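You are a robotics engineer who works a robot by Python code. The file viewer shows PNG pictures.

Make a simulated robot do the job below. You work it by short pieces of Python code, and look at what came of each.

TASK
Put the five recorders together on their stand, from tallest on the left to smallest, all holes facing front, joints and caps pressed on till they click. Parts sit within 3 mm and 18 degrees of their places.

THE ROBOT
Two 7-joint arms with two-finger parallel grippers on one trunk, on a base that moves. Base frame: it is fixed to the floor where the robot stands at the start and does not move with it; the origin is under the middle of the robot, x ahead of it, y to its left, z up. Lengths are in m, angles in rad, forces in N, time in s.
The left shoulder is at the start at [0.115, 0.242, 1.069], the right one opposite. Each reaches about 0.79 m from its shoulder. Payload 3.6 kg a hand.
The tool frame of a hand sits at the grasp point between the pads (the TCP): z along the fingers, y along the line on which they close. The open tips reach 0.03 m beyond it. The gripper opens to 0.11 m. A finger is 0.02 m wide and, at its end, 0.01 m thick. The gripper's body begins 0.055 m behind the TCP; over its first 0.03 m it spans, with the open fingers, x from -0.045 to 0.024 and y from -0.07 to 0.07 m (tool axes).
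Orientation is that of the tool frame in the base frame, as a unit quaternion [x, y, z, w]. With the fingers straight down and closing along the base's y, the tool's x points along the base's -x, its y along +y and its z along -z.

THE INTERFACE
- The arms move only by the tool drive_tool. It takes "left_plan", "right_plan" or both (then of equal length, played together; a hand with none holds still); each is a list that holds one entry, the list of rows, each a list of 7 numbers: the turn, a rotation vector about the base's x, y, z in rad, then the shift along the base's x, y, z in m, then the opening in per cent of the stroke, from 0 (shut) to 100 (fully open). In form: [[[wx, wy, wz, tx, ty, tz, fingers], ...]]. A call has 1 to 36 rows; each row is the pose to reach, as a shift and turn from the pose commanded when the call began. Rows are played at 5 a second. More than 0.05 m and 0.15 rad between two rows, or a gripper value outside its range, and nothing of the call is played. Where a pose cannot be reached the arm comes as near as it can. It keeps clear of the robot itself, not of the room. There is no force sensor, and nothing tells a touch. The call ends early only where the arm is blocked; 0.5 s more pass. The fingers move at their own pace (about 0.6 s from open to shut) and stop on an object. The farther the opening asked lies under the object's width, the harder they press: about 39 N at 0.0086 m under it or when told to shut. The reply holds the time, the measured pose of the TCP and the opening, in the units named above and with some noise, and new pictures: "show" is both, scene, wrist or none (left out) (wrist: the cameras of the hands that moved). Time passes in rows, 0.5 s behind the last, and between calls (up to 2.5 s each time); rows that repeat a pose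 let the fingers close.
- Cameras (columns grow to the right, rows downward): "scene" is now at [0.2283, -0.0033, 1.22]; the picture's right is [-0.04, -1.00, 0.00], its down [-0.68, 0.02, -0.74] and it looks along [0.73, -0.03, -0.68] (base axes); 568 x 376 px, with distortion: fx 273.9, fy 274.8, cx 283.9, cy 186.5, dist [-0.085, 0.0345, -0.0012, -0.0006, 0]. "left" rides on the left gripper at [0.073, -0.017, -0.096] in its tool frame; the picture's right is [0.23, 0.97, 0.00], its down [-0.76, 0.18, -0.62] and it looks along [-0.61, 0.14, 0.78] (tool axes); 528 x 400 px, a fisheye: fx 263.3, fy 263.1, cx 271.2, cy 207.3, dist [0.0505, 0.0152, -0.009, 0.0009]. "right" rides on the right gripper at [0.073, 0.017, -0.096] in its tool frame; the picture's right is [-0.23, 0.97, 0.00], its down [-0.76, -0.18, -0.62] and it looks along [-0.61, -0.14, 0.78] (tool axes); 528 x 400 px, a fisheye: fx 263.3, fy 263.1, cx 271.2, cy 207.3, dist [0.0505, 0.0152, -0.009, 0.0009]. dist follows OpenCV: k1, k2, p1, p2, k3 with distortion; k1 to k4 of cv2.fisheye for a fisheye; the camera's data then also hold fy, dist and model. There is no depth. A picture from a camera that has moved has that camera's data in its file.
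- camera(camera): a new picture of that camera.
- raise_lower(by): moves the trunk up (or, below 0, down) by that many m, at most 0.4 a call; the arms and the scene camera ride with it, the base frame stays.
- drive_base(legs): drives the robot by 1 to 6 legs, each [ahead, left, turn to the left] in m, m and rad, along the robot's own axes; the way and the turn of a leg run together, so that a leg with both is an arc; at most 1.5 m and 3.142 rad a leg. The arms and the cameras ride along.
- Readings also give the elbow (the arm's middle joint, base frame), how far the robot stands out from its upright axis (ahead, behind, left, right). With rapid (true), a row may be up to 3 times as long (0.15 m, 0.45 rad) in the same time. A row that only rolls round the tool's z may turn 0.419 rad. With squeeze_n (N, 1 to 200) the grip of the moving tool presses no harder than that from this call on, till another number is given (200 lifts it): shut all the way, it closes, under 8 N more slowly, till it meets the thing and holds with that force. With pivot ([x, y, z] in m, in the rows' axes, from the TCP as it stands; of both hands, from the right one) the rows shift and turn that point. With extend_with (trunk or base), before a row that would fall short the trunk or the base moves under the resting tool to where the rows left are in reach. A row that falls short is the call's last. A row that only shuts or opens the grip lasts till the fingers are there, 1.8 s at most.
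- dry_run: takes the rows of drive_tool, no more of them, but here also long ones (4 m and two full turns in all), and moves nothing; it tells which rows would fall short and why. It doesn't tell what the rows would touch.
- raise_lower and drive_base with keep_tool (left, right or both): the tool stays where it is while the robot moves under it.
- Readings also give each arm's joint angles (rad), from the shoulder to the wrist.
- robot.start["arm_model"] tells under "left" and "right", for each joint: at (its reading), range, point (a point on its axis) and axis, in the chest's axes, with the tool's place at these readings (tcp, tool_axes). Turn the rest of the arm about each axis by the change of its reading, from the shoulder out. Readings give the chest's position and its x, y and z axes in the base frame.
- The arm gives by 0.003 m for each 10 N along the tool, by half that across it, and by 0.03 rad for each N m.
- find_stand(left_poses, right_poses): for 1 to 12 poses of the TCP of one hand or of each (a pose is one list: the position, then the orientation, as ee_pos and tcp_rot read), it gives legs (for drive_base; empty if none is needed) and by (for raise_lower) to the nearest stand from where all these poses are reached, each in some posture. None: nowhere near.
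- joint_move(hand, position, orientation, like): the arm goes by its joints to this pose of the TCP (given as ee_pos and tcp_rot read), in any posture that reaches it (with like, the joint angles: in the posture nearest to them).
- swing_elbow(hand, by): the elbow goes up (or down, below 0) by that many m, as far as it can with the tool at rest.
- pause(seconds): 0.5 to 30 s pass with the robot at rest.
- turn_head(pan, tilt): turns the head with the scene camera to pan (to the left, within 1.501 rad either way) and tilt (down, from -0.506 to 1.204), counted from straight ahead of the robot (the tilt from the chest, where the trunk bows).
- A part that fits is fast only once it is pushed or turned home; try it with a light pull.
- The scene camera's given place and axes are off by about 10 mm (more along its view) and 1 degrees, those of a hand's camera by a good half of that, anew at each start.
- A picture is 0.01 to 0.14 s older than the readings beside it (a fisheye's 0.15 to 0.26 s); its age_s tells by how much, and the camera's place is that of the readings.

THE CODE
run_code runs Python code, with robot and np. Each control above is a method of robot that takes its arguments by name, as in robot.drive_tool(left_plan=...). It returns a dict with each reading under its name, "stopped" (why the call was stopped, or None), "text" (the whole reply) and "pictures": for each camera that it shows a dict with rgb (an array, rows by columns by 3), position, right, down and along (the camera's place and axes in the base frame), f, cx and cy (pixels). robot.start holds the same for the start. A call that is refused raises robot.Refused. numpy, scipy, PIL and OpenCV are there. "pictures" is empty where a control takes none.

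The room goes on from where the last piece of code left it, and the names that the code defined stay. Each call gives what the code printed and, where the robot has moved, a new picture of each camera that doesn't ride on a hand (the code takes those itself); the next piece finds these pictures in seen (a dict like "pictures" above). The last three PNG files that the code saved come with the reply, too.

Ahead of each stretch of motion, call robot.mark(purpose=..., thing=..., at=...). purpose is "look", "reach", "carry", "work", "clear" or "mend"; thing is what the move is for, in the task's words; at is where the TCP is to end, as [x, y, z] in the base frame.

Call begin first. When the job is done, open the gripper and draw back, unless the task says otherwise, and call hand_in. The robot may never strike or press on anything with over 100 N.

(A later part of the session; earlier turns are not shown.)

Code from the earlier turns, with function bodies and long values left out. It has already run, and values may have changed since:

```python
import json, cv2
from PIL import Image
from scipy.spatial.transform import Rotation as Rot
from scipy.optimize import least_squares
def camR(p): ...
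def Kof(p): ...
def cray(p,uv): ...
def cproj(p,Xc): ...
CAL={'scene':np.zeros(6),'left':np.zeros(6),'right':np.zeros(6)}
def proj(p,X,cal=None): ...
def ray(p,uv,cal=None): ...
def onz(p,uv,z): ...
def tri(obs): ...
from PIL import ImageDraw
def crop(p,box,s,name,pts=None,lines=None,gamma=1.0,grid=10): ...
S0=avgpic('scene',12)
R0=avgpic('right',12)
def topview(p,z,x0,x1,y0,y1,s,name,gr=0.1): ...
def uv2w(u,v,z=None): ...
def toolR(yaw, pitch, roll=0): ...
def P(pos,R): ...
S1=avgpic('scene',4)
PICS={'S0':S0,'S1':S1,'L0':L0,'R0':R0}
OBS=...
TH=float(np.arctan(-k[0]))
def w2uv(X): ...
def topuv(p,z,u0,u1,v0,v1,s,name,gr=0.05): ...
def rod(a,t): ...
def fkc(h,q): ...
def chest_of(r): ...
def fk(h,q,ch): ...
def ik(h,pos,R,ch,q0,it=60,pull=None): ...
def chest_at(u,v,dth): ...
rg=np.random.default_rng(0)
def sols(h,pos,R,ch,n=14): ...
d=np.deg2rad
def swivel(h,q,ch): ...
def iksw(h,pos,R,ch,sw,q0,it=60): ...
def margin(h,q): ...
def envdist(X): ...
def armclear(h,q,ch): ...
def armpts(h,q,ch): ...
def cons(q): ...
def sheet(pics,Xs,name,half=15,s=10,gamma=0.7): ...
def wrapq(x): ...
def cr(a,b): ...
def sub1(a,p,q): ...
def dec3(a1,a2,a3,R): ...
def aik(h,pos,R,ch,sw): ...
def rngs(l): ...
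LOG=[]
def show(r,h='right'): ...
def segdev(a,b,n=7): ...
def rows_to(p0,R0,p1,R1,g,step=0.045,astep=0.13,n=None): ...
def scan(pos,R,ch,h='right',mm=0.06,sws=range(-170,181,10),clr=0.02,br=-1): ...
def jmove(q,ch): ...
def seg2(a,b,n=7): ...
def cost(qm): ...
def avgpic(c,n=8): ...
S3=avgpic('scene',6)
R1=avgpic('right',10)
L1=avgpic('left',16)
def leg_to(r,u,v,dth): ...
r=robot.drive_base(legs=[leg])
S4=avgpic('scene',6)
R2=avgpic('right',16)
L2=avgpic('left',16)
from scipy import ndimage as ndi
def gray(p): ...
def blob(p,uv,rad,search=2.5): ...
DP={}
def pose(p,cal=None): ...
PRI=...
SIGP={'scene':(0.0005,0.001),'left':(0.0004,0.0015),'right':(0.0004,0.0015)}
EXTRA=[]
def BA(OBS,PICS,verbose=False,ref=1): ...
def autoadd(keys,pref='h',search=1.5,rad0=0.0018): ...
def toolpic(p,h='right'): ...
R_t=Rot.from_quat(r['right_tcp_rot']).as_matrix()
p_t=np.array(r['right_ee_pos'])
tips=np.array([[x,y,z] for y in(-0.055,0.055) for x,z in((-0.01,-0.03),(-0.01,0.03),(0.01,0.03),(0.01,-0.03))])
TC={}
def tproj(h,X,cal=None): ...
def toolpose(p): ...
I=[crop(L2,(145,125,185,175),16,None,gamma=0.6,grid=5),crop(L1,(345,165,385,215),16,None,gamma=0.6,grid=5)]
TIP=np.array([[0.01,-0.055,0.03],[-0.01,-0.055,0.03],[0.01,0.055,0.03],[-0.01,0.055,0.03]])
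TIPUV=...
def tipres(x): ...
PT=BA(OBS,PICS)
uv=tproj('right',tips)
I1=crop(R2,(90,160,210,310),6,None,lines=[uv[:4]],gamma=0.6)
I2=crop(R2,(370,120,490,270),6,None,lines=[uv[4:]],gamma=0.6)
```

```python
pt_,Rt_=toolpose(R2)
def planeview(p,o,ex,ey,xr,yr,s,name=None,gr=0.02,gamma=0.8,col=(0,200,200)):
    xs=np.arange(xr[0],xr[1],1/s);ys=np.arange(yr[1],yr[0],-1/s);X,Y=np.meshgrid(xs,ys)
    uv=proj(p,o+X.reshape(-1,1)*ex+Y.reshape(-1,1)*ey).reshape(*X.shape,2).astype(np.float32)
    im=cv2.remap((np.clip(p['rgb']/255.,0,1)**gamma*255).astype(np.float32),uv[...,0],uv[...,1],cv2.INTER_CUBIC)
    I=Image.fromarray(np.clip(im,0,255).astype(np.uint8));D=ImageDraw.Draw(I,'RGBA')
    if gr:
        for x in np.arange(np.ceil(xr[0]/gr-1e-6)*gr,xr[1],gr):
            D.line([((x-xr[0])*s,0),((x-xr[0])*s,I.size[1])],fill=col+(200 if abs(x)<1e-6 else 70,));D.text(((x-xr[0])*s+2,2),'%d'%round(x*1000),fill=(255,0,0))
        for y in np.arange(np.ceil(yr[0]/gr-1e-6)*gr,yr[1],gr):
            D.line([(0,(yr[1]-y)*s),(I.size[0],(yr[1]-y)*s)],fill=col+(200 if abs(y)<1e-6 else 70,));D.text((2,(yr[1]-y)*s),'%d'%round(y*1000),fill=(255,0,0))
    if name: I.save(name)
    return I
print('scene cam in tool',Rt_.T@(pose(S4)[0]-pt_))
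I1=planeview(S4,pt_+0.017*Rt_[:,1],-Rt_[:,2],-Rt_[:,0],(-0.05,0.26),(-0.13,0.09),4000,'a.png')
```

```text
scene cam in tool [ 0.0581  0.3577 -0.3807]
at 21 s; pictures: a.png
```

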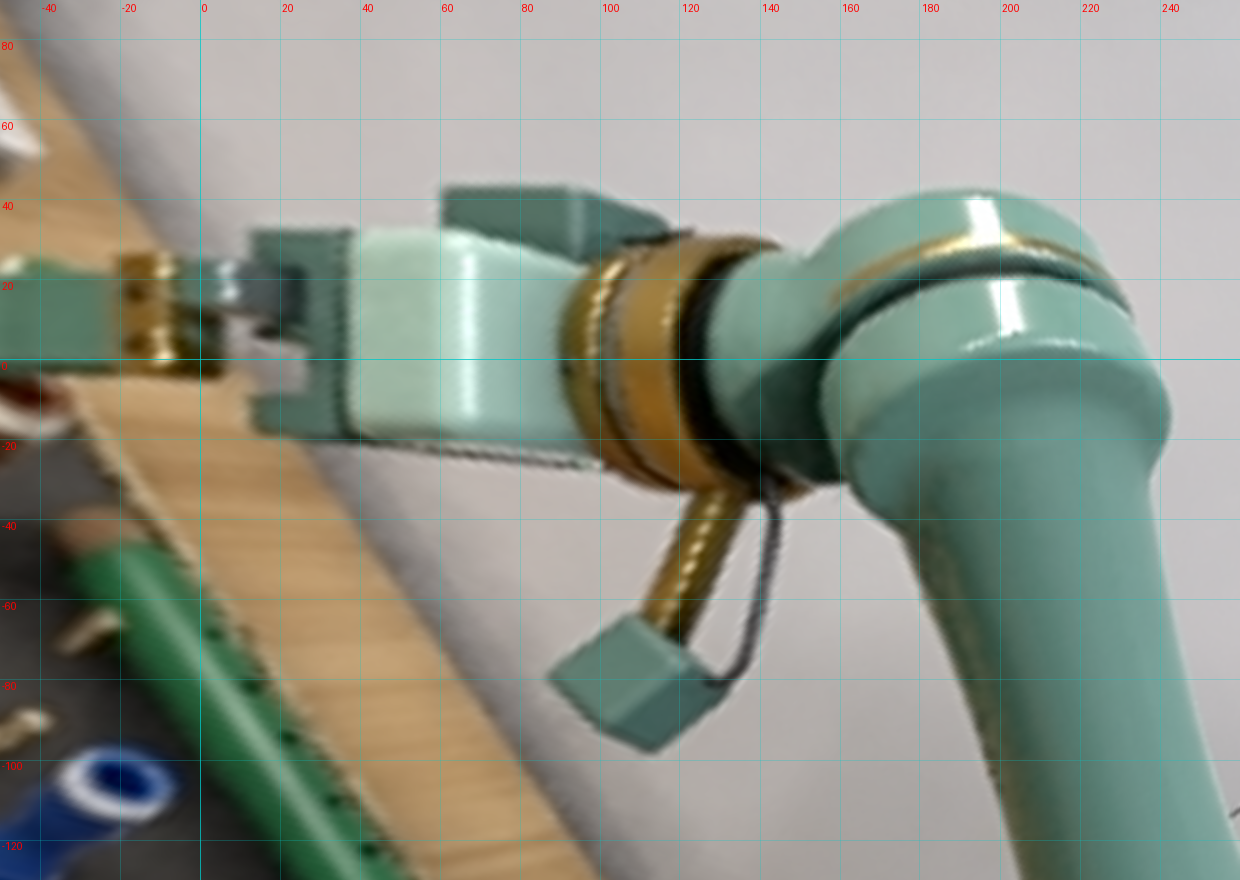

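```python
TW=TH;RW=Rot.from_euler('z',TW);MW=RW.as_matrix();TH=0.0
def toshelf(p):
    for k in ['position','right','down','along']: p[k]=MW.T@p[k]
    p.pop('_R',None)
for k,p in PICS.items():
    toshelf(p)
    if k in DP: DP[k]=np.r_[MW.T@DP[k][:3],MW.T@DP[k][3:]]
PT={n:MW.T@X for n,X in PT.items()}
def chest_of(r): return MW.T@np.array(r['chest position']),MW.T@Rot.from_matrix(np.array(r['chest axes']).T).as_matrix()
def tcp_of(r,h='right'): return MW.T@np.array(r[h+'_ee_pos']),RW.inv()*Rot.from_quat(r[h+'_tcp_rot'])
def show(r,h='right'):
    q=np.array(r[h+'_joint angles']);ch=chest_of(r);p,R=tcp_of(r,h)
    print('t',r['time_s'],'stopped',r['stopped'],'tcp',p,'w',r[h+'_width'],'q',np.round(q,2),'sw %.0f'%swivel(h,q,ch),'elb',np.round(MW.T@np.array(r[h+'_elbow']),3),'chest',np.round(ch[0],3),{k:v[0] for k,v in armclear(h,q,ch).items() if v[0]<0.1})
CNT={'scene':5,'right':3,'left':3};GRPNOW=1
def snap(c,n=None):
    p=avgpic(c,n or (4 if c=='scene' else 10));toshelf(p);k=c[0].upper()+str(CNT[c]);CNT[c]+=1;p['name']=k;p['grp']=GRPNOW;PICS[k]=p;return p
def perp(a):
    e=cr(a,np.array([0,1.,0])) if abs(a[1])<0.8 else cr(a,np.array([1.,0,0]));e/=np.linalg.norm(e);return e,cr(a,e)
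def featpts(f,c,a,o,P_):
    g=lambda x:P_[x] if isinstance(x,str) else (x(P_) if callable(x) else x)
    if f[0]=='circ':
        z,rr=g(f[1]),g(f[2]);C=c+a*z;v=o-C;e1=v-a*(v@a);e1/=np.linalg.norm(e1);e2=cr(a,e1)
        t=np.deg2rad(np.linspace(f[3],f[4],f[5] if len(f)>5 else max(5,int(abs(f[4]-f[3])/12))))[:,None]
        rad=np.cos(t)*e1+np.sin(t)*e2;return C+rr*rad,-np.sin(t)*e1+np.cos(t)*e2
    z0,r0,z1,r1=[g(x) for x in f[1:5]];n=f[5];sides=f[6] if len(f)>6 else (1,-1)
    v=o-c;h=v@a;e1=v-a*h;D=np.linalg.norm(e1);e1/=D;e2=cr(a,e1);k=(r1-r0)/(z1-z0)
    cs=np.clip((r0+k*(h-z0))/D,-0.99,0.99);t=np.linspace(0,1,n)[:,None];X=[];T=[]
    for s in sides:
        rad=cs*e1+s*np.sqrt(1-cs*cs)*e2;X.append(c+a*(z0+(z1-z0)*t)+rad*(r0+(r1-r0)*t));T.append(np.tile(a+k*rad,(n,1)))
    return np.vstack(X),np.vstack(T)
def lin(p):
    if 'lin' not in p: p['lin']=np.stack([ndi.spline_filter(p['rgb'][...,i].astype(np.float64),3) for i in range(3)])
    return p['lin']
def edges(p,uv,nrm,W):
    s=np.arange(-W-1,W+1.01,0.125);tg=np.c_[-nrm[:,1],nrm[:,0]];L=lin(p);prof=0
    for off in (-0.7,0,0.7):
        Q=uv[:,None]+s[None,:,None]*nrm[:,None]+off*tg[:,None]
        prof=prof+np.stack([ndi.map_coordinates(L[i],[Q[...,1],Q[...,0]],order=3,prefilter=False,mode='nearest') for i in range(3)],-1)/3
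    G=np.linalg.norm(ndi.gaussian_filter1d(prof,4,axis=1,order=1,mode='nearest'),axis=2)*8
    ins=np.abs(s)<=W;loc=np.zeros_like(G,bool);loc[:,1:-1]=(G[:,1:-1]>=G[:,:-2])&(G[:,1:-1]>G[:,2:])
    sc=G*loc*ins*np.exp(-0.5*(s/(0.9*W))**2);i=np.clip(sc.argmax(1),1,len(s)-2);j=np.arange(len(uv));gm=G[j,i]
    dd=0.5*(G[j,i-1]-G[j,i+1])/(G[j,i-1]-2*gm+G[j,i+1]-1e-9)
    H,Wd=p['rgb'].shape[:2];ok=(sc[j,i]>4)&(uv[:,0]>2)&(uv[:,0]<Wd-3)&(uv[:,1]>2)&(uv[:,1]<H-3)
    return uv+(s[i]+0.125*np.clip(dd,-1,1))[:,None]*nrm,ok,gm
def axis_of(P_):
    if 'az' in P_: return np.array([np.cos(P_['az'])*np.cos(P_['el']),np.sin(P_['az'])*np.cos(P_['el']),np.sin(P_['el'])])
    a=np.array([P_.get('tu',0),P_.get('tv',0),1.]);return a/np.linalg.norm(a)
def cen(P_): return np.array([P_['u'],P_['v'],P_['z']])
def campose(p,frame):
    if frame=='tool':
        c=CAL[p['cam']];o,R=TC[p['cam']];return o+R@c[:3],R@Rot.from_rotvec(c[3:]).as_matrix()
    if frame is None: return pose(p)
    o,R=frame(p);return o,R
def fit(P0,free,views,Ws=(4,2.5,1.5,1.2),prior=None,frame=None,mask=None,quiet=False):
    P_=dict(P0);cams=[campose(p,frame) for p,fs in views];prior=prior or {}
    def pts(P_):
        c=cen(P_);a=axis_of(P_);U=[];N=[]
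        for (p,fs),(o,R) in zip(views,cams):
            XT=[featpts(f,c,a,o,P_) for f in fs];X=np.vstack([x[0] for x in XT]);T=np.vstack([x[1] for x in XT])
            u=cproj(p,(X-o)@R);t=cproj(p,(X+1e-5*T-o)@R)-u;t/=np.linalg.norm(t,axis=1)[:,None]+1e-12;U.append(u);N.append(np.c_[-t[:,1],t[:,0]])
        return U,N
    for W in Ws:
        U,N=pts(P_);M=[]
        for (p,fs),u,n in zip(views,U,N):
            e,ok,gm=edges(p,u,n,W if p['cam']!='scene' else min(W,1.6))
            if mask: ok&=mask(p,u)
            M.append((e,ok*np.minimum(gm/15,1)))
        def f(x):
            Q=dict(P_);Q.update(zip(free,x));U,_=pts(Q)
            return np.concatenate([((u-e)*n).sum(1)*w/0.3 for u,n,(e,w) in zip(U,N,M)]+[[(Q[k]-m)/s for k,(m,s) in prior.items()]]+[[(Q[k]-P0[k])/(0.02 if k not in('tu','tv','az','el') else 0.3) for k in free]])
        s=least_squares(f,[P_[k] for k in free],loss='cauchy',f_scale=max(1.2,W*0.8),x_scale=0.001,max_nfev=12);P_.update(zip(free,map(float,s.x)))
    U,N=pts(P_);sd=np.sqrt(np.diag(np.linalg.pinv(s.jac.T@s.jac)))
    info=[(p['name'],int((w>0).sum()),len(w),round(float(np.median(np.abs(((u-e)*n).sum(1))[w>0])),2) if (w>0).any() else None) for (p,_),u,n,(e,w) in zip(views,U,N,M)]
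    if not quiet: print(' '.join('%s=%.4f(%.1f)'%(k,P_[k],x*1000) for k,x in zip(free,sd)),info)
    P_['_dbg']=[(p,u,e,w) for (p,_),u,(e,w) in zip(views,U,M)];return P_
def dbg(Ps,name,size=480,gamma=0.7,flip=True):
    tiles=[]
    for P_ in (Ps if isinstance(Ps,list) else [Ps]):
        for p,u,e,w in P_['_dbg']:
            c=(u.max(0)+u.min(0))/2;hf=max((u.max(0)-u.min(0)).max()/2+8,12);s=size/(2*hf);box=(c[0]-hf,c[1]-hf,c[0]+hf+.01,c[1]+hf+.01)
            I=crop(p,box,s,None,gamma=gamma,grid=0).resize((size,size));D=ImageDraw.Draw(I)
            for a,b,ww in zip(u,e,w):
                x,y=(a-box[:2])*s;D.ellipse([x-1.5,y-1.5,x+1.5,y+1.5],fill=(0,255,255))
                if ww>0: x,y=(b-box[:2])*s;D.ellipse([x-1,y-1,x+1,y+1],fill=(255,0,255))
            if flip and p['cam']!='scene': I=I.rotate(180)
            ImageDraw.Draw(I).text((3,3),p['name'],fill=(255,255,0));tiles.append(np.array(I))
    n=min(len(tiles),max(1,1600//size))
    while len(tiles)%n: tiles.append(np.zeros_like(tiles[0]))
    Image.fromarray(np.vstack([np.hstack(tiles[i:i+n]) for i in range(0,len(tiles),n)])).save(name)
def axview(p,c,a,zr,rr=0.03,s=7000,gr=0.005,frame=None):
    o,_=pose(p);e=cr(a,o-c);e/=np.linalg.norm(e);return planeview(p,c,e,a,(-rr,rr),zr,s,None,gr=gr)
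Z=np.array([0,0,1.])
c=np.array([PT['brft'][0],PT['brft'][1],0.783])
Image.fromarray(np.hstack([axview(p,c,Z,(-0.025,0.095)) for p in (R2,S3,L1)])).save('a.png')
pegS4=[(219.8,191),(241.8,182.5),(261.8,174.7),(280.3,167),(297.5,160.3)];pegR2=[(363,150.5),(325,157),(286,164.3),(248.3,172),(212.3,179.6)]
tipS4=[(218.7,175.3),(241.2,169),(261.6,163),(280,157),(297.4,151.5)];tipR2=[(370.7,176),(330,180),(289.3,184.3),(250.2,189.3),(213.2,193.3)]
for i in range(5): print(tri([(S4,pegS4[i]),(R2,pegR2[i])]),tri([(S4,tipS4[i]),(R2,tipR2[i])]))
```

```text
(array([ 1.0466, -0.3427,  0.8004]), [array([0. , 0.3]), array([-0.1,  0.4])]) (array([ 1.0415, -0.3439,  0.8524]), [array([-0. ,  0.7]), array([-0.3,  1.1])])
(array([ 1.044 , -0.411 ,  0.8015]), [array([-0. ,  0.3]), array([-0.1,  0.5])]) (array([ 1.0424, -0.4119,  0.8461]), [array([-0.1,  0.6]), array([-0.2,  0.9])])
(array([ 1.0435, -0.4794,  0.8016]), [array([-0. ,  0.2]), array([-0.1,  0.4])]) (array([ 1.0433, -0.48  ,  0.8404]), [array([-0.1,  0.6]), array([-0.3,  1. ])])
(array([ 1.0417, -0.5469,  0.8035]), [array([-0.1,  0.4]), array([-0.2,  0.7])]) (array([ 1.0456, -0.5482,  0.8355]), [array([-0.2,  0.7]), array([-0.4,  1.2])])
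(array([ 1.0394, -0.6142,  0.8047]), [array([-0.1,  0.5]), array([-0.3,  0.8])]) (array([ 1.0468, -0.6178,  0.83  ]), [array([-0.4,  1.1]), array([-0.7,  1.9])])
at 21 s; pictures: a.png
```

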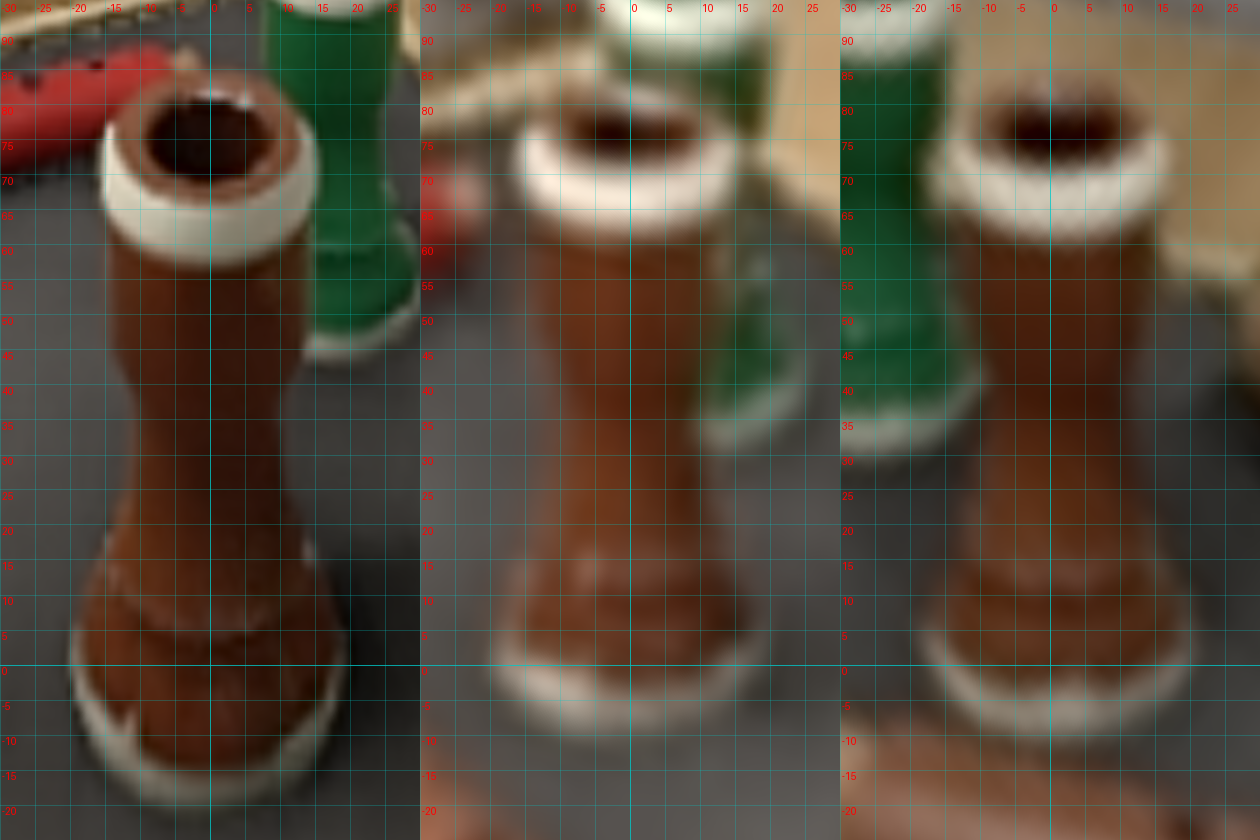

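```python
from scipy.spatial.transform import Slerp
ZF=0.783;ZS=0.802
A=np.array
SC={'yeB':(A([0.605,-0.334,0.803]),A([0.775,-0.329,0.803]),0.0118),'brB':(A([0.612,-0.456,0.806]),A([0.815,-0.450,0.806]),0.0142),'grB':(A([0.612,-0.579,0.8045]),A([0.80,-0.573,0.8045]),0.013),
'blB':(A([0.755,-0.395,0.794]),A([0.90,-0.390,0.794]),0.0102),'reB':(A([0.915,-0.425,0.792]),A([0.925,-0.55,0.792]),0.0087)}
FH={'br':0.0755,'gr':0.067,'ye':0.0585,'bl':0.050,'re':0.042}
FP={'br':PT['brft'][:2],'gr':PT['grft'][:2],'ye':PT['yft'][:2],'bl':tri([(S4,(363.2,229.7)),(S3,(184.8,178.8)),(S0,(379.3,141.5))])[0],'re':tri([(S4,(389.2,257.1)),(S3,(202.6,192.3)),(S1,(424.3,6.2))])[0]};print(FP)
for k in FH: FP[k]=FP[k][:2];rr=0.0153*FH[k]/0.0755;SC[k+'F']=(A([*FP[k],ZF]),A([*FP[k],ZF+FH[k]-rr*0.5]),rr*1.1)
PEG={k:A([1.0435,-0.343-0.0683*i,ZS]) for i,k in enumerate(FH)};PH=dict(zip(FH,[0.050,0.044,0.038,0.033,0.028]))
for k in PEG: SC[k+'P']=(PEG[k],PEG[k]+[0,0,PH[k]-0.004],0.004)
def boxpts(xs,ys,zs): return A([[x,y,z] for x in xs for y in ys for z in zs])
BODYP=np.vstack([boxpts([-0.024,0,0.024],np.linspace(-0.07,0.07,15),[-0.055,-0.075,-0.095,-0.12]),boxpts([-0.045],np.linspace(-0.04,0.04,7),[-0.075,-0.095,-0.12]),
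 [[0.035*np.cos(t),0.035*np.sin(t),z] for t in np.arange(0,6.28,0.5) for z in(-0.13,-0.15)],[[0.047*np.cos(t),0.047*np.sin(t),z] for t in np.arange(0,6.28,0.5) for z in(-0.17,-0.19,-0.21)]])
_u=rg.normal(size=(60,3));CAMP=A([0.081,0.018,-0.108])+0.021*_u/np.linalg.norm(_u,axis=1)[:,None]
def fingerpts(w):
    L=[]
    for s in(1,-1):
        for z in np.linspace(-0.05,0.03,17):
            th=0.01 if z>0.002 else 0.016
            L+=[[x,s*(w/2+t),z] for x in(-0.01,0,0.01) for t in(0,th)]
    return A(L)
def segd(X,a,b):
    e=b-a;t=np.clip((X-a)@e/(e@e+1e-12),0,1);return np.linalg.norm(X-a-t[:,None]*e,axis=1)
def boxd(X,lo,hi):
    q=np.maximum(A(lo)-X,X-A(hi));return np.linalg.norm(np.maximum(q,0),axis=1)+np.minimum(q.max(1),0)
HELD=None;WIDTH=0.11
def clearance(p,R,w,skip=()):
    M=R.as_matrix();sets={'fing':(p+fingerpts(w)@M.T,0),'body':(p+BODYP@M.T,0),'cam':(p+CAMP@M.T,0)}
    if HELD is not None: sets['held']=(p+HELD@M.T,0)
    out={}
    for sn,(X,rr) in sets.items():
        D={'tray':boxd(X,[0.54,-1,0],[1.2,1,ZF]),'stand':boxd(X,[0.992,-0.652,0],[1.096,-0.308,ZS]),'back':1.132-X[:,0],'right':boxd(X,[0.47,-2,0],[2,-0.70,3])}
        for k,(a,b,r_) in SC.items():
            if k not in skip: D[k]=segd(X,a,b)-r_
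        for k,v in D.items():
            if k in skip: continue
            if k not in out or v.min()<out[k][0]: out[k]=(v.min(),sn)
    return out
def mkpath(p0,R0,g0,wps,vmax=0.042,wmax=0.135,blend=0.04,n0=None):
    # wps: (pos,R,width or None[,speed]); corners are rounded
    P_=[p0]+[A(w[0],float) for w in wps];Rs=[R0]+[w[1] for w in wps];G=[g0];V=[]
    for w in wps: G.append(G[-1] if len(w)<3 or w[2] is None else w[2]);V.append(w[3] if len(w)>3 else vmax)
    L=[max(np.linalg.norm(P_[i+1]-P_[i]),(Rs[i+1]*Rs[i].inv()).magnitude()*vmax/wmax,1e-4) for i in range(len(wps))];S=np.r_[0,np.cumsum(L)]
    def lin_(i,s):
        t=(s-S[i])/L[i];return P_[i]+(P_[i+1]-P_[i])*t,Rot.from_rotvec((Rs[i+1]*Rs[i].inv()).as_rotvec()*t)*Rs[i]
    def mix(a,b,t): return a[0]+(b[0]-a[0])*t,Rot.from_rotvec((b[1]*a[1].inv()).as_rotvec()*t)*a[1]
    def at(s):
        for i in range(1,len(wps)):
            b1=min(blend,L[i-1]*0.45);b2=min(blend,L[i]*0.45)
            if S[i]-b1<s<S[i]+b2:
                t=(s-S[i]+b1)/(b1+b2);a=lin_(i-1,S[i]-b1);b=lin_(i,S[i]+b2);m=(P_[i],Rs[i]);return mix(mix(a,m,t),mix(m,b,t),t)
        return lin_(min(np.searchsorted(S,s,'right')-1,len(wps)-1),s)
    ss=np.linspace(0,S[-1],400);ds=ss[1];v=A([V[min(np.searchsorted(S,s,'right')-1,len(wps)-1)] for s in ss]);acc=0.016
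    v[0]=min(v[0],0.006);v[-1]=min(v[-1],0.004)
    for i in range(1,400): v[i]=min(v[i],np.sqrt(v[i-1]**2+2*acc*ds))
    for i in range(398,-1,-1): v[i]=min(v[i],np.sqrt(v[i+1]**2+2*acc*ds))
    T=np.r_[0,np.cumsum(ds/((v[1:]+v[:-1])/2))];n=n0 or int(np.ceil(T[-1]));sk=np.interp(np.arange(1,n+1)*T[-1]/n,T,ss)
    return [(*at(s),float(np.interp(s,S,G))) for s in sk]
def torows(p0,R0,path):
    return [[float(x) for x in np.r_[MW@(R*R0.inv()).as_rotvec(),MW@(p-p0),np.clip(g/0.11*100,0,100)]] for p,R,g in path]
CMD=list(tcp_of(r));GCMD=0.11;CUR=r
def check(path,skip=(),thr=0.02):
    best={}
    for i,(p,R,g) in enumerate(path):
        for k,(v,sn) in clearance(p,R,g if HELD is None else WIDTH,skip).items():
            if k not in best or v<best[k][0]: best[k]=(round(float(v),4),sn,i)
    return {k:v for k,v in best.items() if v[0]<thr}
def go(wps,purpose=None,thing=None,dry=False,skip=(),minclr=0.002,extra=(),**kw):
    global CMD,GCMD,CUR,r,WIDTH
    opts={k:kw.pop(k) for k in ('squeeze_n','extend_with') if k in kw}
    path=(mkpath(CMD[0],CMD[1],GCMD,wps,**kw) if wps else [])+list(extra);c=check(path,skip);rows=torows(CMD[0],CMD[1],path)
    print(len(rows),'rows; clear',c)
    if len(rows)>36: print('TOO LONG');return None
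    x=robot.dry_run(right_plan=[rows])['text']
    if dry or not x.startswith('every row'): print(x);return None
    if any(v[0]<minclr for v in c.values()): print('NOT RUN: clearance');return None
    if purpose: robot.mark(purpose=purpose,thing=thing,at=[round(float(x),4) for x in MW@path[-1][0]])
    r=robot.drive_tool(right_plan=[rows],**opts);CUR=r;p,R=tcp_of(r);WIDTH=r['right_width'];GCMD=path[-1][2]
    print('err mm',np.round((p-path[-1][0])*1000,1),'mrad',np.round((R*path[-1][1].inv()).as_rotvec()*1000,1));show(r)
    CMD=[path[-1][0],path[-1][1]] if r['stopped'] is None else [p,R]
    LOG.append((r['time_s'],path[-1],p,R,r))
    return r
Rg=toolR(d(-5),d(45));zt=Rg.as_matrix()[:,2]
pg=A([*FP['br'],ZF+FH['br']-0.014])-0.014*zt
print(pg,check([(pg,Rg,0.05)]))
go([(pg-0.055*zt,Rg,0.052)],dry=True)
```

```text
{'br': array([ 0.8199, -0.5212]), 'gr': array([ 0.8732, -0.564 ]), 'ye': array([ 0.6763, -0.3783]), 'bl': array([ 0.6926, -0.5049,  0.8357]), 're': array([ 0.6143, -0.4912,  0.8301])}
[ 0.81   -0.5204  0.8544] {'brF': (0.0082, 'fing', 0), 'blF': (0.0195, 'cam', 0)}
5 rows; clear {}
every row is in reach
at 21 s; pictures: scene
```

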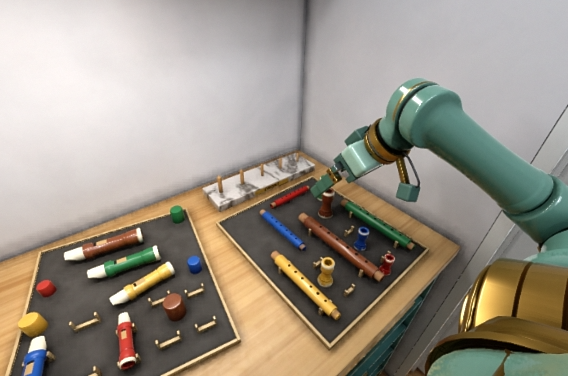

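```python
go([(pg-0.055*zt,Rg,0.052)],'reach','foot of the brown (tallest) recorder')
R3=snap('right');S5=snap('scene')
print(toolpose(R3)[0]-tcp_of(r)[0],Rot.from_matrix(toolpose(R3)[1]@tcp_of(r)[1].as_matrix().T).as_rotvec())
def full(p,name,s=2.5,gamma=0.75,box=None):
    H,W=p['rgb'].shape[:2];I=crop(p,box or (0,0,W,H),s,None,grid=0 if p['cam']!='scene' else 20,gamma=gamma)
    if p['cam']!='scene': I=I.rotate(180)
    I.save(name)
full(R3,'a.png')
Image.fromarray(np.hstack([axview(R3,A([*FP['br'],ZF]),Z,(-0.025,0.095),s=9000),axview(R3,A([*FP['gr'],ZF]),Z,(-0.025,0.095),s=9000)])).save('b.png')
```

```text
5 rows; clear {}
err mm [-0.6  0.1  1.7] mrad [0.8 3.7 6.5]
t 22.8 stopped None tcp [ 0.7707 -0.5168  0.895 ] w 0.052 q [-0.16  0.87  0.71  2.22  1.36 -1.58  0.76] sw 53 elb [ 0.38  -0.546  0.903] chest [ 0.369 -0.05   1.086] {}
[0.0016 0.0001 0.0014] [-0.0011 -0.0004  0.0012]
at 23 s; pictures: scene, a.png, b.png
```

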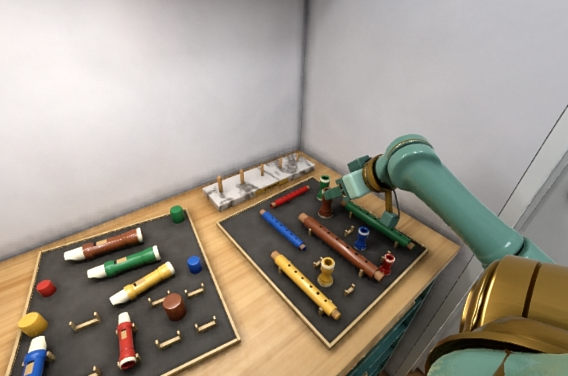

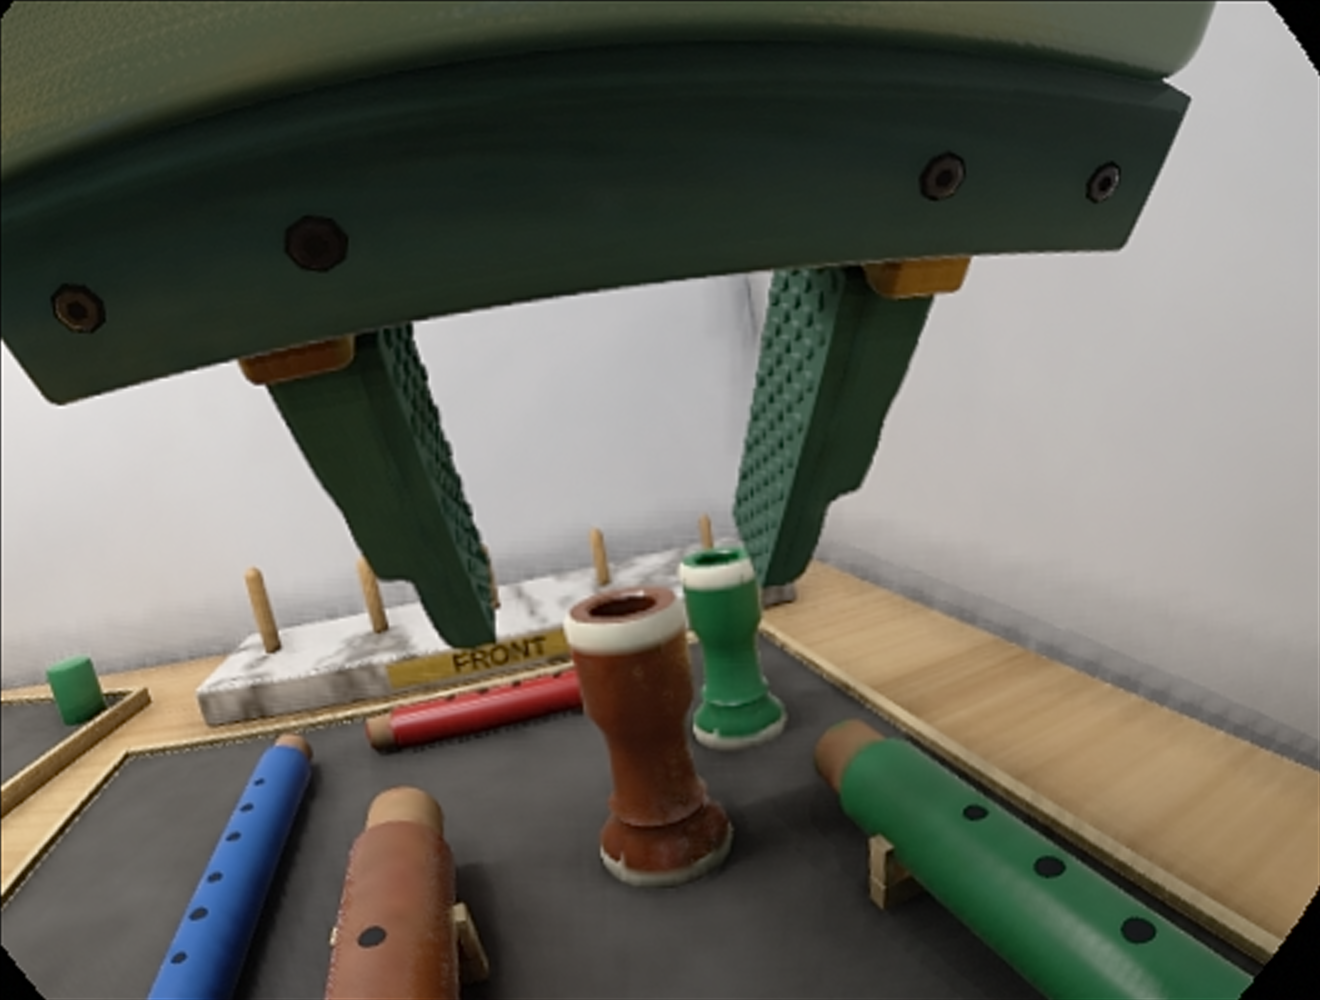

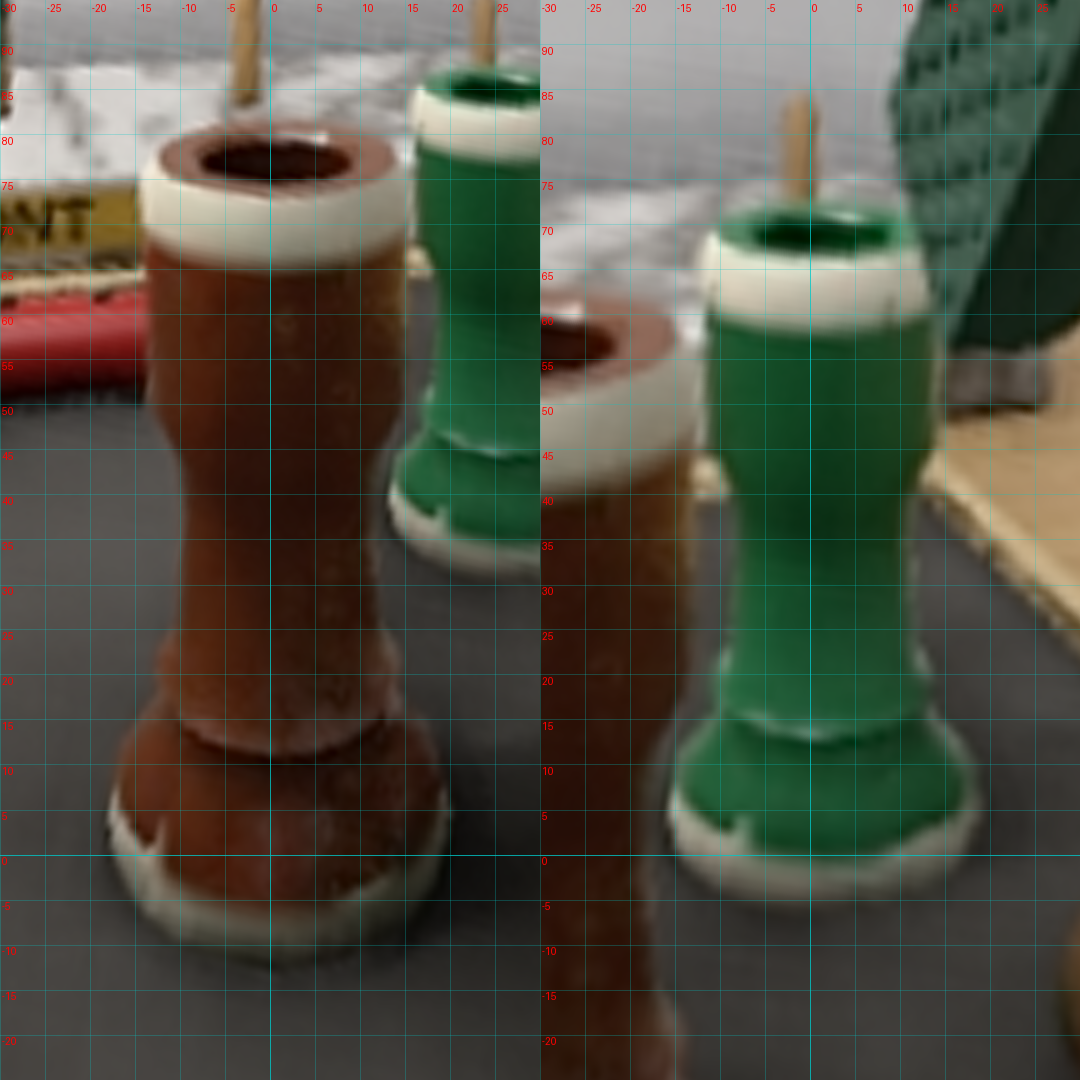

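```python
p_a,R_a=tcp_of(r);qa=A(r['right_joint angles'])
r2=robot.pause(seconds=0.5);p_b,R_b=tcp_of(r2);print(p_b-p_a,(R_b*R_a.inv()).as_rotvec(),A(r2['right_joint angles'])-qa,r2['time_s'])
R4=snap('right');print('cam-ee',toolpose(R4)[0]-p_b,Rot.from_matrix(toolpose(R4)[1]@R_b.as_matrix().T).as_rotvec())
print('R4-R3',toolpose(R4)[0]-toolpose(R3)[0])
for n in ['hgr0','hgr1','hgr2','hbr0','hbl1','hbl2','hbl3','hbl4','hbl5']:
    o=[]
    for p in (R3,R4):
        uv=proj(p,PT[n])[0];D=np.linalg.norm(PT[n]-pose(p)[0]);b=blob(p,uv,0.0027*263/D if n[1:3]!='bl' else 0.0018*263/D,6);o.append((np.round(b[0],2),np.round(b[0]-uv,1)) if b else None)
    print(n,o)
```

```text
[-0.0001  0.      0.    ] [0. 0. 0.] [ 0.     0.     0.     0.002 -0.002  0.     0.   ] 23.3
cam-ee [0.0015 0.0002 0.0015] [-0.0017 -0.001   0.0001]
R4-R3 [-0.0002  0.0001  0.0001]
hgr0 [(array([137.76,  74.65]), array([0.5, 3.5])), (array([139.56,  76.02]), array([2.2, 4.8]))]
hgr1 [(array([108.  ,  52.99]), array([1.4, 4. ])), (array([108.94,  54.27]), array([2.2, 5.1]))]
hgr2 [(array([72.48, 27.54]), array([2.6, 4.3])), (array([71.96, 28.64]), array([2. , 5.2]))]
hbr0 [(array([379.  ,  24.91]), array([-5.6,  3.7])), (array([386.92,  26.27]), array([2.5, 5.1]))]
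hbl1 [(array([428.93,  76.71]), array([-3.7,  2.3])), (array([434.18,  77.58]), array([1.5, 3.2]))]
hbl2 [(array([434.26,  65.1 ]), array([-4.6,  2.1])), (array([440.23,  66.03]), array([1.4, 3.1]))]
hbl3 [(array([441.81,  48.87]), array([-4.5,  2.7])), (array([448.42,  49.91]), array([2.1, 3.8]))]
hbl4 [(array([448.26,  34.21]), array([-5.3,  2.7])), (array([455.32,  35.38]), array([1.8, 3.9]))]
hbl5 [(array([456.11,  16.56]), array([-5.9,  2.7])), (array([463.76,  17.79]), array([1.8, 3.9]))]
at 23 s; pictures: scene
```

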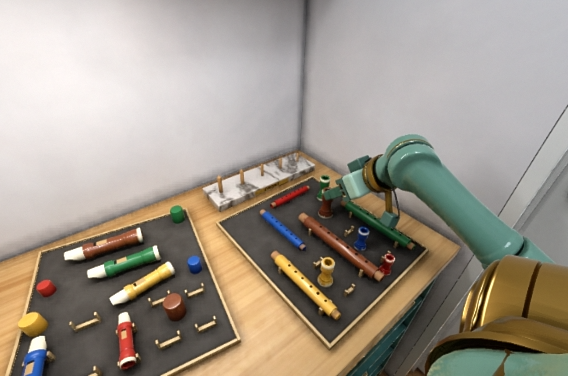

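```python
del PICS['R3']
R0['ee']=tcp_of(robot.start);R1['ee']=(MW.T@A([0.4172,-0.4477,0.9697]),RW.inv()*Rot.from_quat([0.043,0.953,-0.015,0.3]));R2['ee']=(MW.T@A([0.8365,-0.24,0.9691]),RW.inv()*Rot.from_quat([-0.136,0.944,0.042,0.297]));R4['ee']=(p_b,R_b)
def addholes(p,search=6):
    k=p['name'];o,R=pose(p);out=[]
    for n in [n for n in PT if n[0]=='h' and n[1:3]+'B' in SC]:
        v=o-PT[n];D=np.linalg.norm(v)
        if v[2]/D<0.3: continue
        uv=proj(p,PT[n])[0];rad={'br':0.0027,'gr':0.0024,'ye':0.0022,'bl':0.0018,'re':0.0015}[n[1:3]]*263/D
        if not(rad+2<uv[0]<526-rad and rad+2<uv[1]<398-rad): continue
        b=blob(p,uv,rad,min(search,rad*2))
        if b and b[1]>0.3: OBS[n][0][k]=tuple(b[0]);out.append((n,np.round(b[0]-uv,1).tolist()))
    return out
print(addholes(R4))
SIGP['right']=(0.001,0.002);SIGP['left']=(0.001,0.002)
PT=BA(OBS,PICS)
def eediff():
    for k,p in PICS.items():
        if 'ee' in p:
            t,R=toolpose(p);e=DP.pop(k,None);t0,R0_=toolpose(p)
            if e is not None: DP[k]=e
            print(k,'BA-ee',np.round((t-p['ee'][0])*1000,1),np.round(Rot.from_matrix(R@p['ee'][1].as_matrix().T).as_rotvec()*1000,1),'pic-ee',np.round((t0-p['ee'][0])*1000,1),np.round(Rot.from_matrix(R0_@p['ee'][1].as_matrix().T).as_rotvec()*1000,1))
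eediff()
def footP(k):
    s=FH[k]/0.0755
    return dict(u=FP[k][0],v=FP[k][1],z=ZF,H=FH[k],ri=0.0086*s,rt=0.0133*s,rs=0.0143*s,hr=0.008*s,rb=0.0185*s,s=s)
def footF(p,top=True,bot=True,cyl=True):
    F=[]
    if top: F+=[('circ','H','ri',-170,170,20),('circ','H','rt',-70,70,10),('circ',lambda P:P['H']-P['hr'],'rs',-65,65,10)]
    if cyl: F+=[('cyl',lambda P:P['H']-0.023*P['s'],'rs',lambda P:P['H']-0.011*P['s'],'rs',6)]
    if bot: F+=[('circ',0,'rb',-70,70,12)]
    return F
FB=fit(footP('br'),['u','v','z','H','ri','rt','rs','hr','rb'],[(p,footF(p)) for p in (R2,R4)])
FG=fit(footP('gr'),['u','v','z','H','ri','rt','rs','hr','rb'],[(p,footF(p)) for p in (R2,R4)])
dbg([FB,FG],'a.png',size=750)
```

```text
[('hbr0', [2.5, 5.1]), ('hgr0', [2.2, 4.8]), ('hgr1', [2.2, 5.1]), ('hbl0', [1.9, 3.0]), ('hbl1', [1.5, 3.2]), ('hbl2', [1.4, 3.1]), ('hbl3', [2.1, 3.8]), ('hbl4', [1.8, 3.9]), ('hbl5', [1.8, 3.9])]
scene [ 0.0105  0.0028 -0.0127 -0.0005  0.0086 -0.0094] sd [0.0012 0.0012 0.0008 0.0019 0.0017 0.0014]
left [ 0.0003  0.0004  0.0015 -0.0067  0.0077  0.0061] sd [0.0004 0.0004 0.0005 0.0026 0.0024 0.0019]
right [-0.004  -0.001   0.0132 -0.0006 -0.     -0.0016] sd [0.0004 0.0004 0.0004 0.0026 0.0025 0.0018]
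  L0 21 rms 0.32 [ 0.1 -0.2  0.7 -0.   0.3  2. ] [('brft', [-0.2, 1.3])]
  L1 14 rms 0.21 [ 0.2 -0.6  0.7 -0.7 -1.1 -1. ] []
  R0 7 rms 0.40 [ 0.   0.2  0.2  0.1 -0.3  0.1] []
  R1 2 rms 0.15 [ 0.2  0.7  0.7  0.7 -1.2  1.2] []
  R2 14 rms 0.24 [-0.1  0.2 -0.3 -1.   1.2  0.4] [('RBL', [-0.5, -1.2])]
  R4 9 rms 0.04 [-0.9 -0.2 -2.   0.2  0.8 -1.3] []
  S0 25 rms 0.25 [-0.2  0.   0.1 -0.5  0.6 -0.1] []
  S1 17 rms 0.23 [ 0.1 -0.2 -0.2 -0.2 -0.3 -0.3] []
  S2 13 rms 0.09 [-0.1 -0.   0.  -0.4  0.1 -0.4] []
  S3 24 rms 0.21 [-0.   0.2  0.1  0.3 -0.3  0.7] []
  S4 26 rms 0.18 [ 0.2  0.  -0.1  0.2 -0.2  0.4] []
{'rim': np.float64(0.7884), 'tab': np.float64(0.7776)} grp [-0.0006 -0.0008  0.0023] sdX [0.0011 0.0011 0.001 ]
R0 BA-ee [0.7 0.6 0.8] [-0.6  0.5  2.8] pic-ee [-0.1  1.2  0.6] [-0.7  0.9  0.4]
R1 BA-ee [ 0.5 -1.1  0.7] [ 0.9 -0.5  5.1] pic-ee [-0.5 -1.2 -0. ] [0.2 0.7 1.6]
R2 BA-ee [ 0.2 -0.1  0.5] [0.1 0.7 2.8] pic-ee [ 0.3 -0.3  0.9] [ 1.1 -0.5  2.3]
R4 BA-ee [ 0.6 -0.1 -0.6] [-1.5 -0.2 -1.3] pic-ee [1.5 0.2 1.5] [-1.7 -1.   0.1]
u=0.8165(0.2) v=-0.5192(0.1) z=0.7895(0.4) H=0.0718(0.3) ri=0.0084(0.1) rt=0.0123(0.1) rs=0.0138(0.1) hr=0.0061(0.2) rb=0.0185(0.2) [('R2', 64, 64, 0.18), ('R4', 63, 64, 0.34)]
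u=0.8692(0.4) v=-0.5622(0.2) z=0.7891(0.5) H=0.0630(0.4) ri=0.0078(0.1) rt=0.0097(0.3) rs=0.0125(0.1) hr=0.0061(0.1) rb=0.0169(0.5) [('R2', 59, 64, 0.32), ('R4', 61, 64, 0.2)]
at 23 s; pictures: a.png
```

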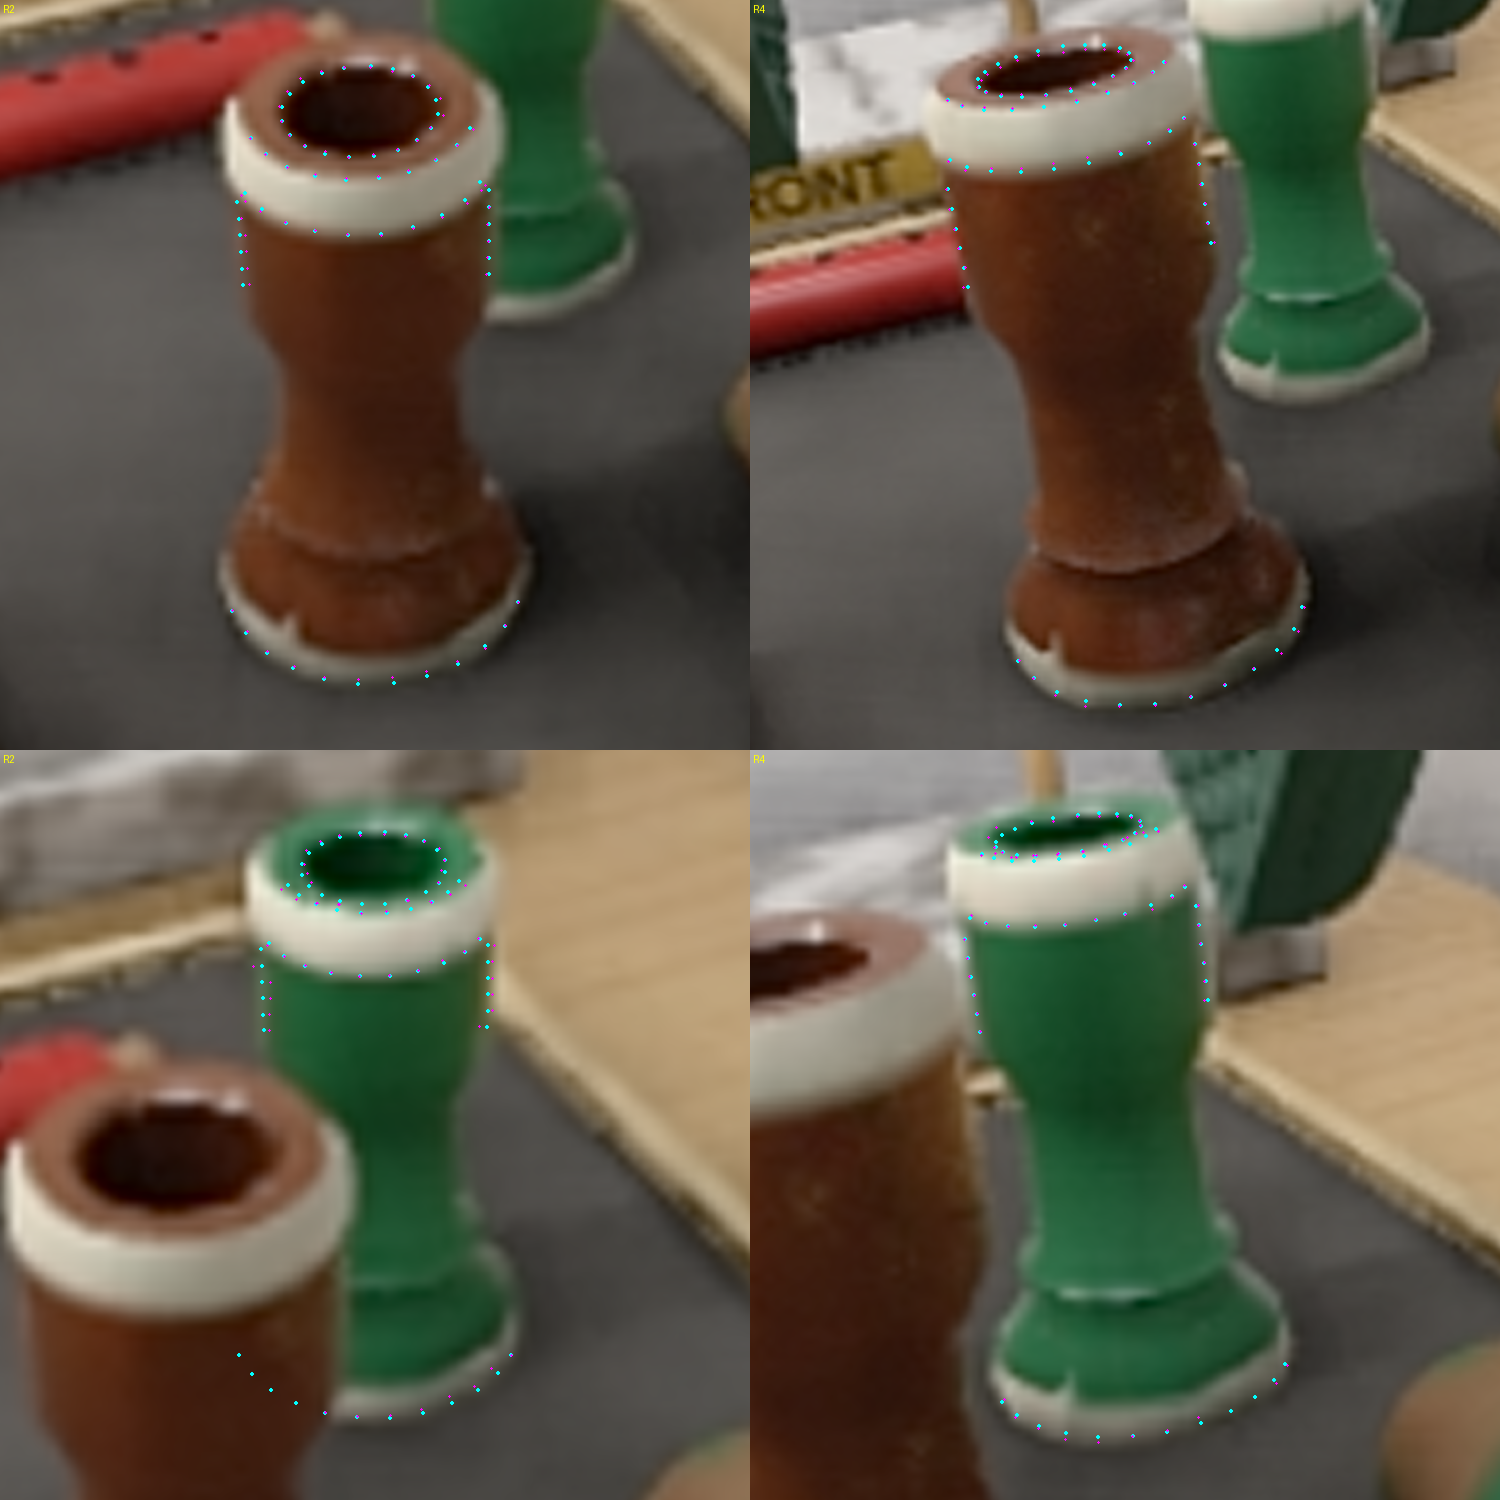

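```python
def useee(p,ee):
    p['ee']=ee;p['picpose']=(p['position'].copy(),camR(p));Rt=ee[1].as_matrix();o,R=TC['right'];R=Rt@R
    p['position']=ee[0]+Rt@o;p['right'],p['down'],p['along']=R.T.copy();p.pop('_R',None);DP.pop(p['name'],None)
for p in (R0,R1,R2,R4): useee(p,p['ee'])
def snap(c,n=None):
    p=avgpic(c,n or (4 if c=='scene' else 10));toshelf(p);k=c[0].upper()+str(CNT[c]);CNT[c]+=1;p['name']=k;p['grp']=GRPNOW;PICS[k]=p
    if c=='right': useee(p,tcp_of(CUR));p['w']=CUR['right_width']
    return p
CUR=r2
for n in ('brft','grft','yft','brend','RBL'): OBS.pop(n)
S6=snap('scene');del PICS['S5']
def addS(p):
    n_=0
    for n in [n for n in PT if n[0]=='h' and n[1:3]+'B' in SC]:
        uv=proj(p,PT[n])[0];b=blob(p,uv,1.2,1.2)
        if b and b[1]>0.2 and np.linalg.norm(b[0]-uv)<0.9: OBS[n][0][p['name']]=tuple(b[0]);n_+=1
    return n_
print(addS(S6))
SIGP['right']=(0.0004,0.0015)
PT=BA(OBS,PICS)
FR=['u','v','z','H','ri','rt','rs','hr','rb']
FB=fit(FB,FR,[(p,footF(p)) for p in (R2,R4)])
FG=fit(FG,FR,[(p,footF(p,bot=p is R4)) for p in (R2,R4)])
dark=lambda p:[('circ','H','ri',-170,170,12),('circ',lambda P:P['H']-P['hr'],'rs',-60,60,6),('circ',0,'rb',-70,70,8)]
FB2=fit(FB,FR,[(p,footF(p)) for p in (R2,R4)]+[(p,dark(p)) for p in (S3,S0,L1)])
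FG2=fit(FG,FR,[(p,footF(p,bot=p is R4)) for p in (R2,R4)]+[(p,dark(p)[:2]) for p in (S6,L1)])
dbg([FB2,FG2],'a.png',size=400)
```

```text
15
scene [ 0.0108  0.0037 -0.0122  0.0005  0.0084 -0.0099] sd [0.0011 0.0012 0.0008 0.0018 0.0016 0.0014]
left [ 0.0003  0.0004  0.0016 -0.0065  0.0077  0.0063] sd [0.0004 0.0004 0.0005 0.0025 0.0023 0.0018]
right [-0.0042 -0.001   0.0132 -0.0009  0.0012 -0.0023] sd [0.0004 0.0003 0.0004 0.0021 0.0022 0.0016]
  L0 18 rms 0.22 [ 0.2 -0.3  0.6 -0.1  0.5  2.1] []
  L1 14 rms 0.19 [ 0.3 -0.6  0.7 -0.7 -1.2 -1.2] []
  R0 6 rms 0.42 [-0.   0.1 -0.1  0.2  0.4  0.5] []
  R1 2 rms 0.11 [ 0.   0.   0.1  0.2 -0.4  0.3] []
  R2 11 rms 0.06 [-0.3  0.   0.3  0.   0.2  1. ] []
  R4 9 rms 0.05 [ 0.2  0.  -0.5  0.   0.2 -1.4] []
  S0 20 rms 0.20 [-0.3  0.1  0.1 -0.5  0.5  0. ] []
  S1 16 rms 0.27 [ 0.2 -0.3 -0.1 -0.2 -0.3 -0.4] []
  S2 13 rms 0.09 [-0.  -0.1  0.  -0.4  0.1 -0.3] []
  S3 20 rms 0.18 [ 0.1  0.3  0.1  0.3 -0.6  0.8] []
  S4 24 rms 0.16 [ 0.2 -0.1 -0.2  0.1  0.   0.1] []
  S6 15 rms 0.06 [ 0.1  0.  -0.  -0.   0.   0. ] []
{'rim': np.float64(0.7875), 'tab': np.float64(0.7769)} grp [-0.0009 -0.0011  0.0024] sdX [0.0008 0.0009 0.0008]
u=0.8157(0.3) v=-0.5191(0.1) z=0.7898(0.4) H=0.0718(0.3) ri=0.0085(0.1) rt=0.0124(0.1) rs=0.0138(0.1) hr=0.0062(0.2) rb=0.0185(0.2) [('R2', 64, 64, 0.2), ('R4', 62, 64, 0.27)]
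u=0.8682(0.5) v=-0.5619(0.2) z=0.7894(0.6) H=0.0630(0.6) ri=0.0079(0.2) rt=0.0094(0.4) rs=0.0124(0.1) hr=0.0061(0.1) rb=0.0172(0.5) [('R2', 51, 52, 0.36), ('R4', 61, 64, 0.25)]
u=0.8166(0.3) v=-0.5192(0.1) z=0.7888(0.4) H=0.0721(0.4) ri=0.0084(0.1) rt=0.0122(0.2) rs=0.0139(0.1) hr=0.0060(0.2) rb=0.0185(0.2) [('R2', 64, 64, 0.22), ('R4', 63, 64, 0.36), ('S3', 26, 26, 0.21), ('S0', 26, 26, 0.18), ('L1', 26, 26, 0.24)]
u=0.8688(0.3) v=-0.5621(0.1) z=0.7891(0.6) H=0.0631(0.5) ri=0.0079(0.1) rt=0.0098(0.3) rs=0.0124(0.1) hr=0.0061(0.1) rb=0.0172(0.5) [('R2', 52, 52, 0.35), ('R4', 60, 64, 0.2), ('S6', 18, 18, 0.24), ('L1', 18, 18, 0.16)]
at 23 s; pictures: a.png
```

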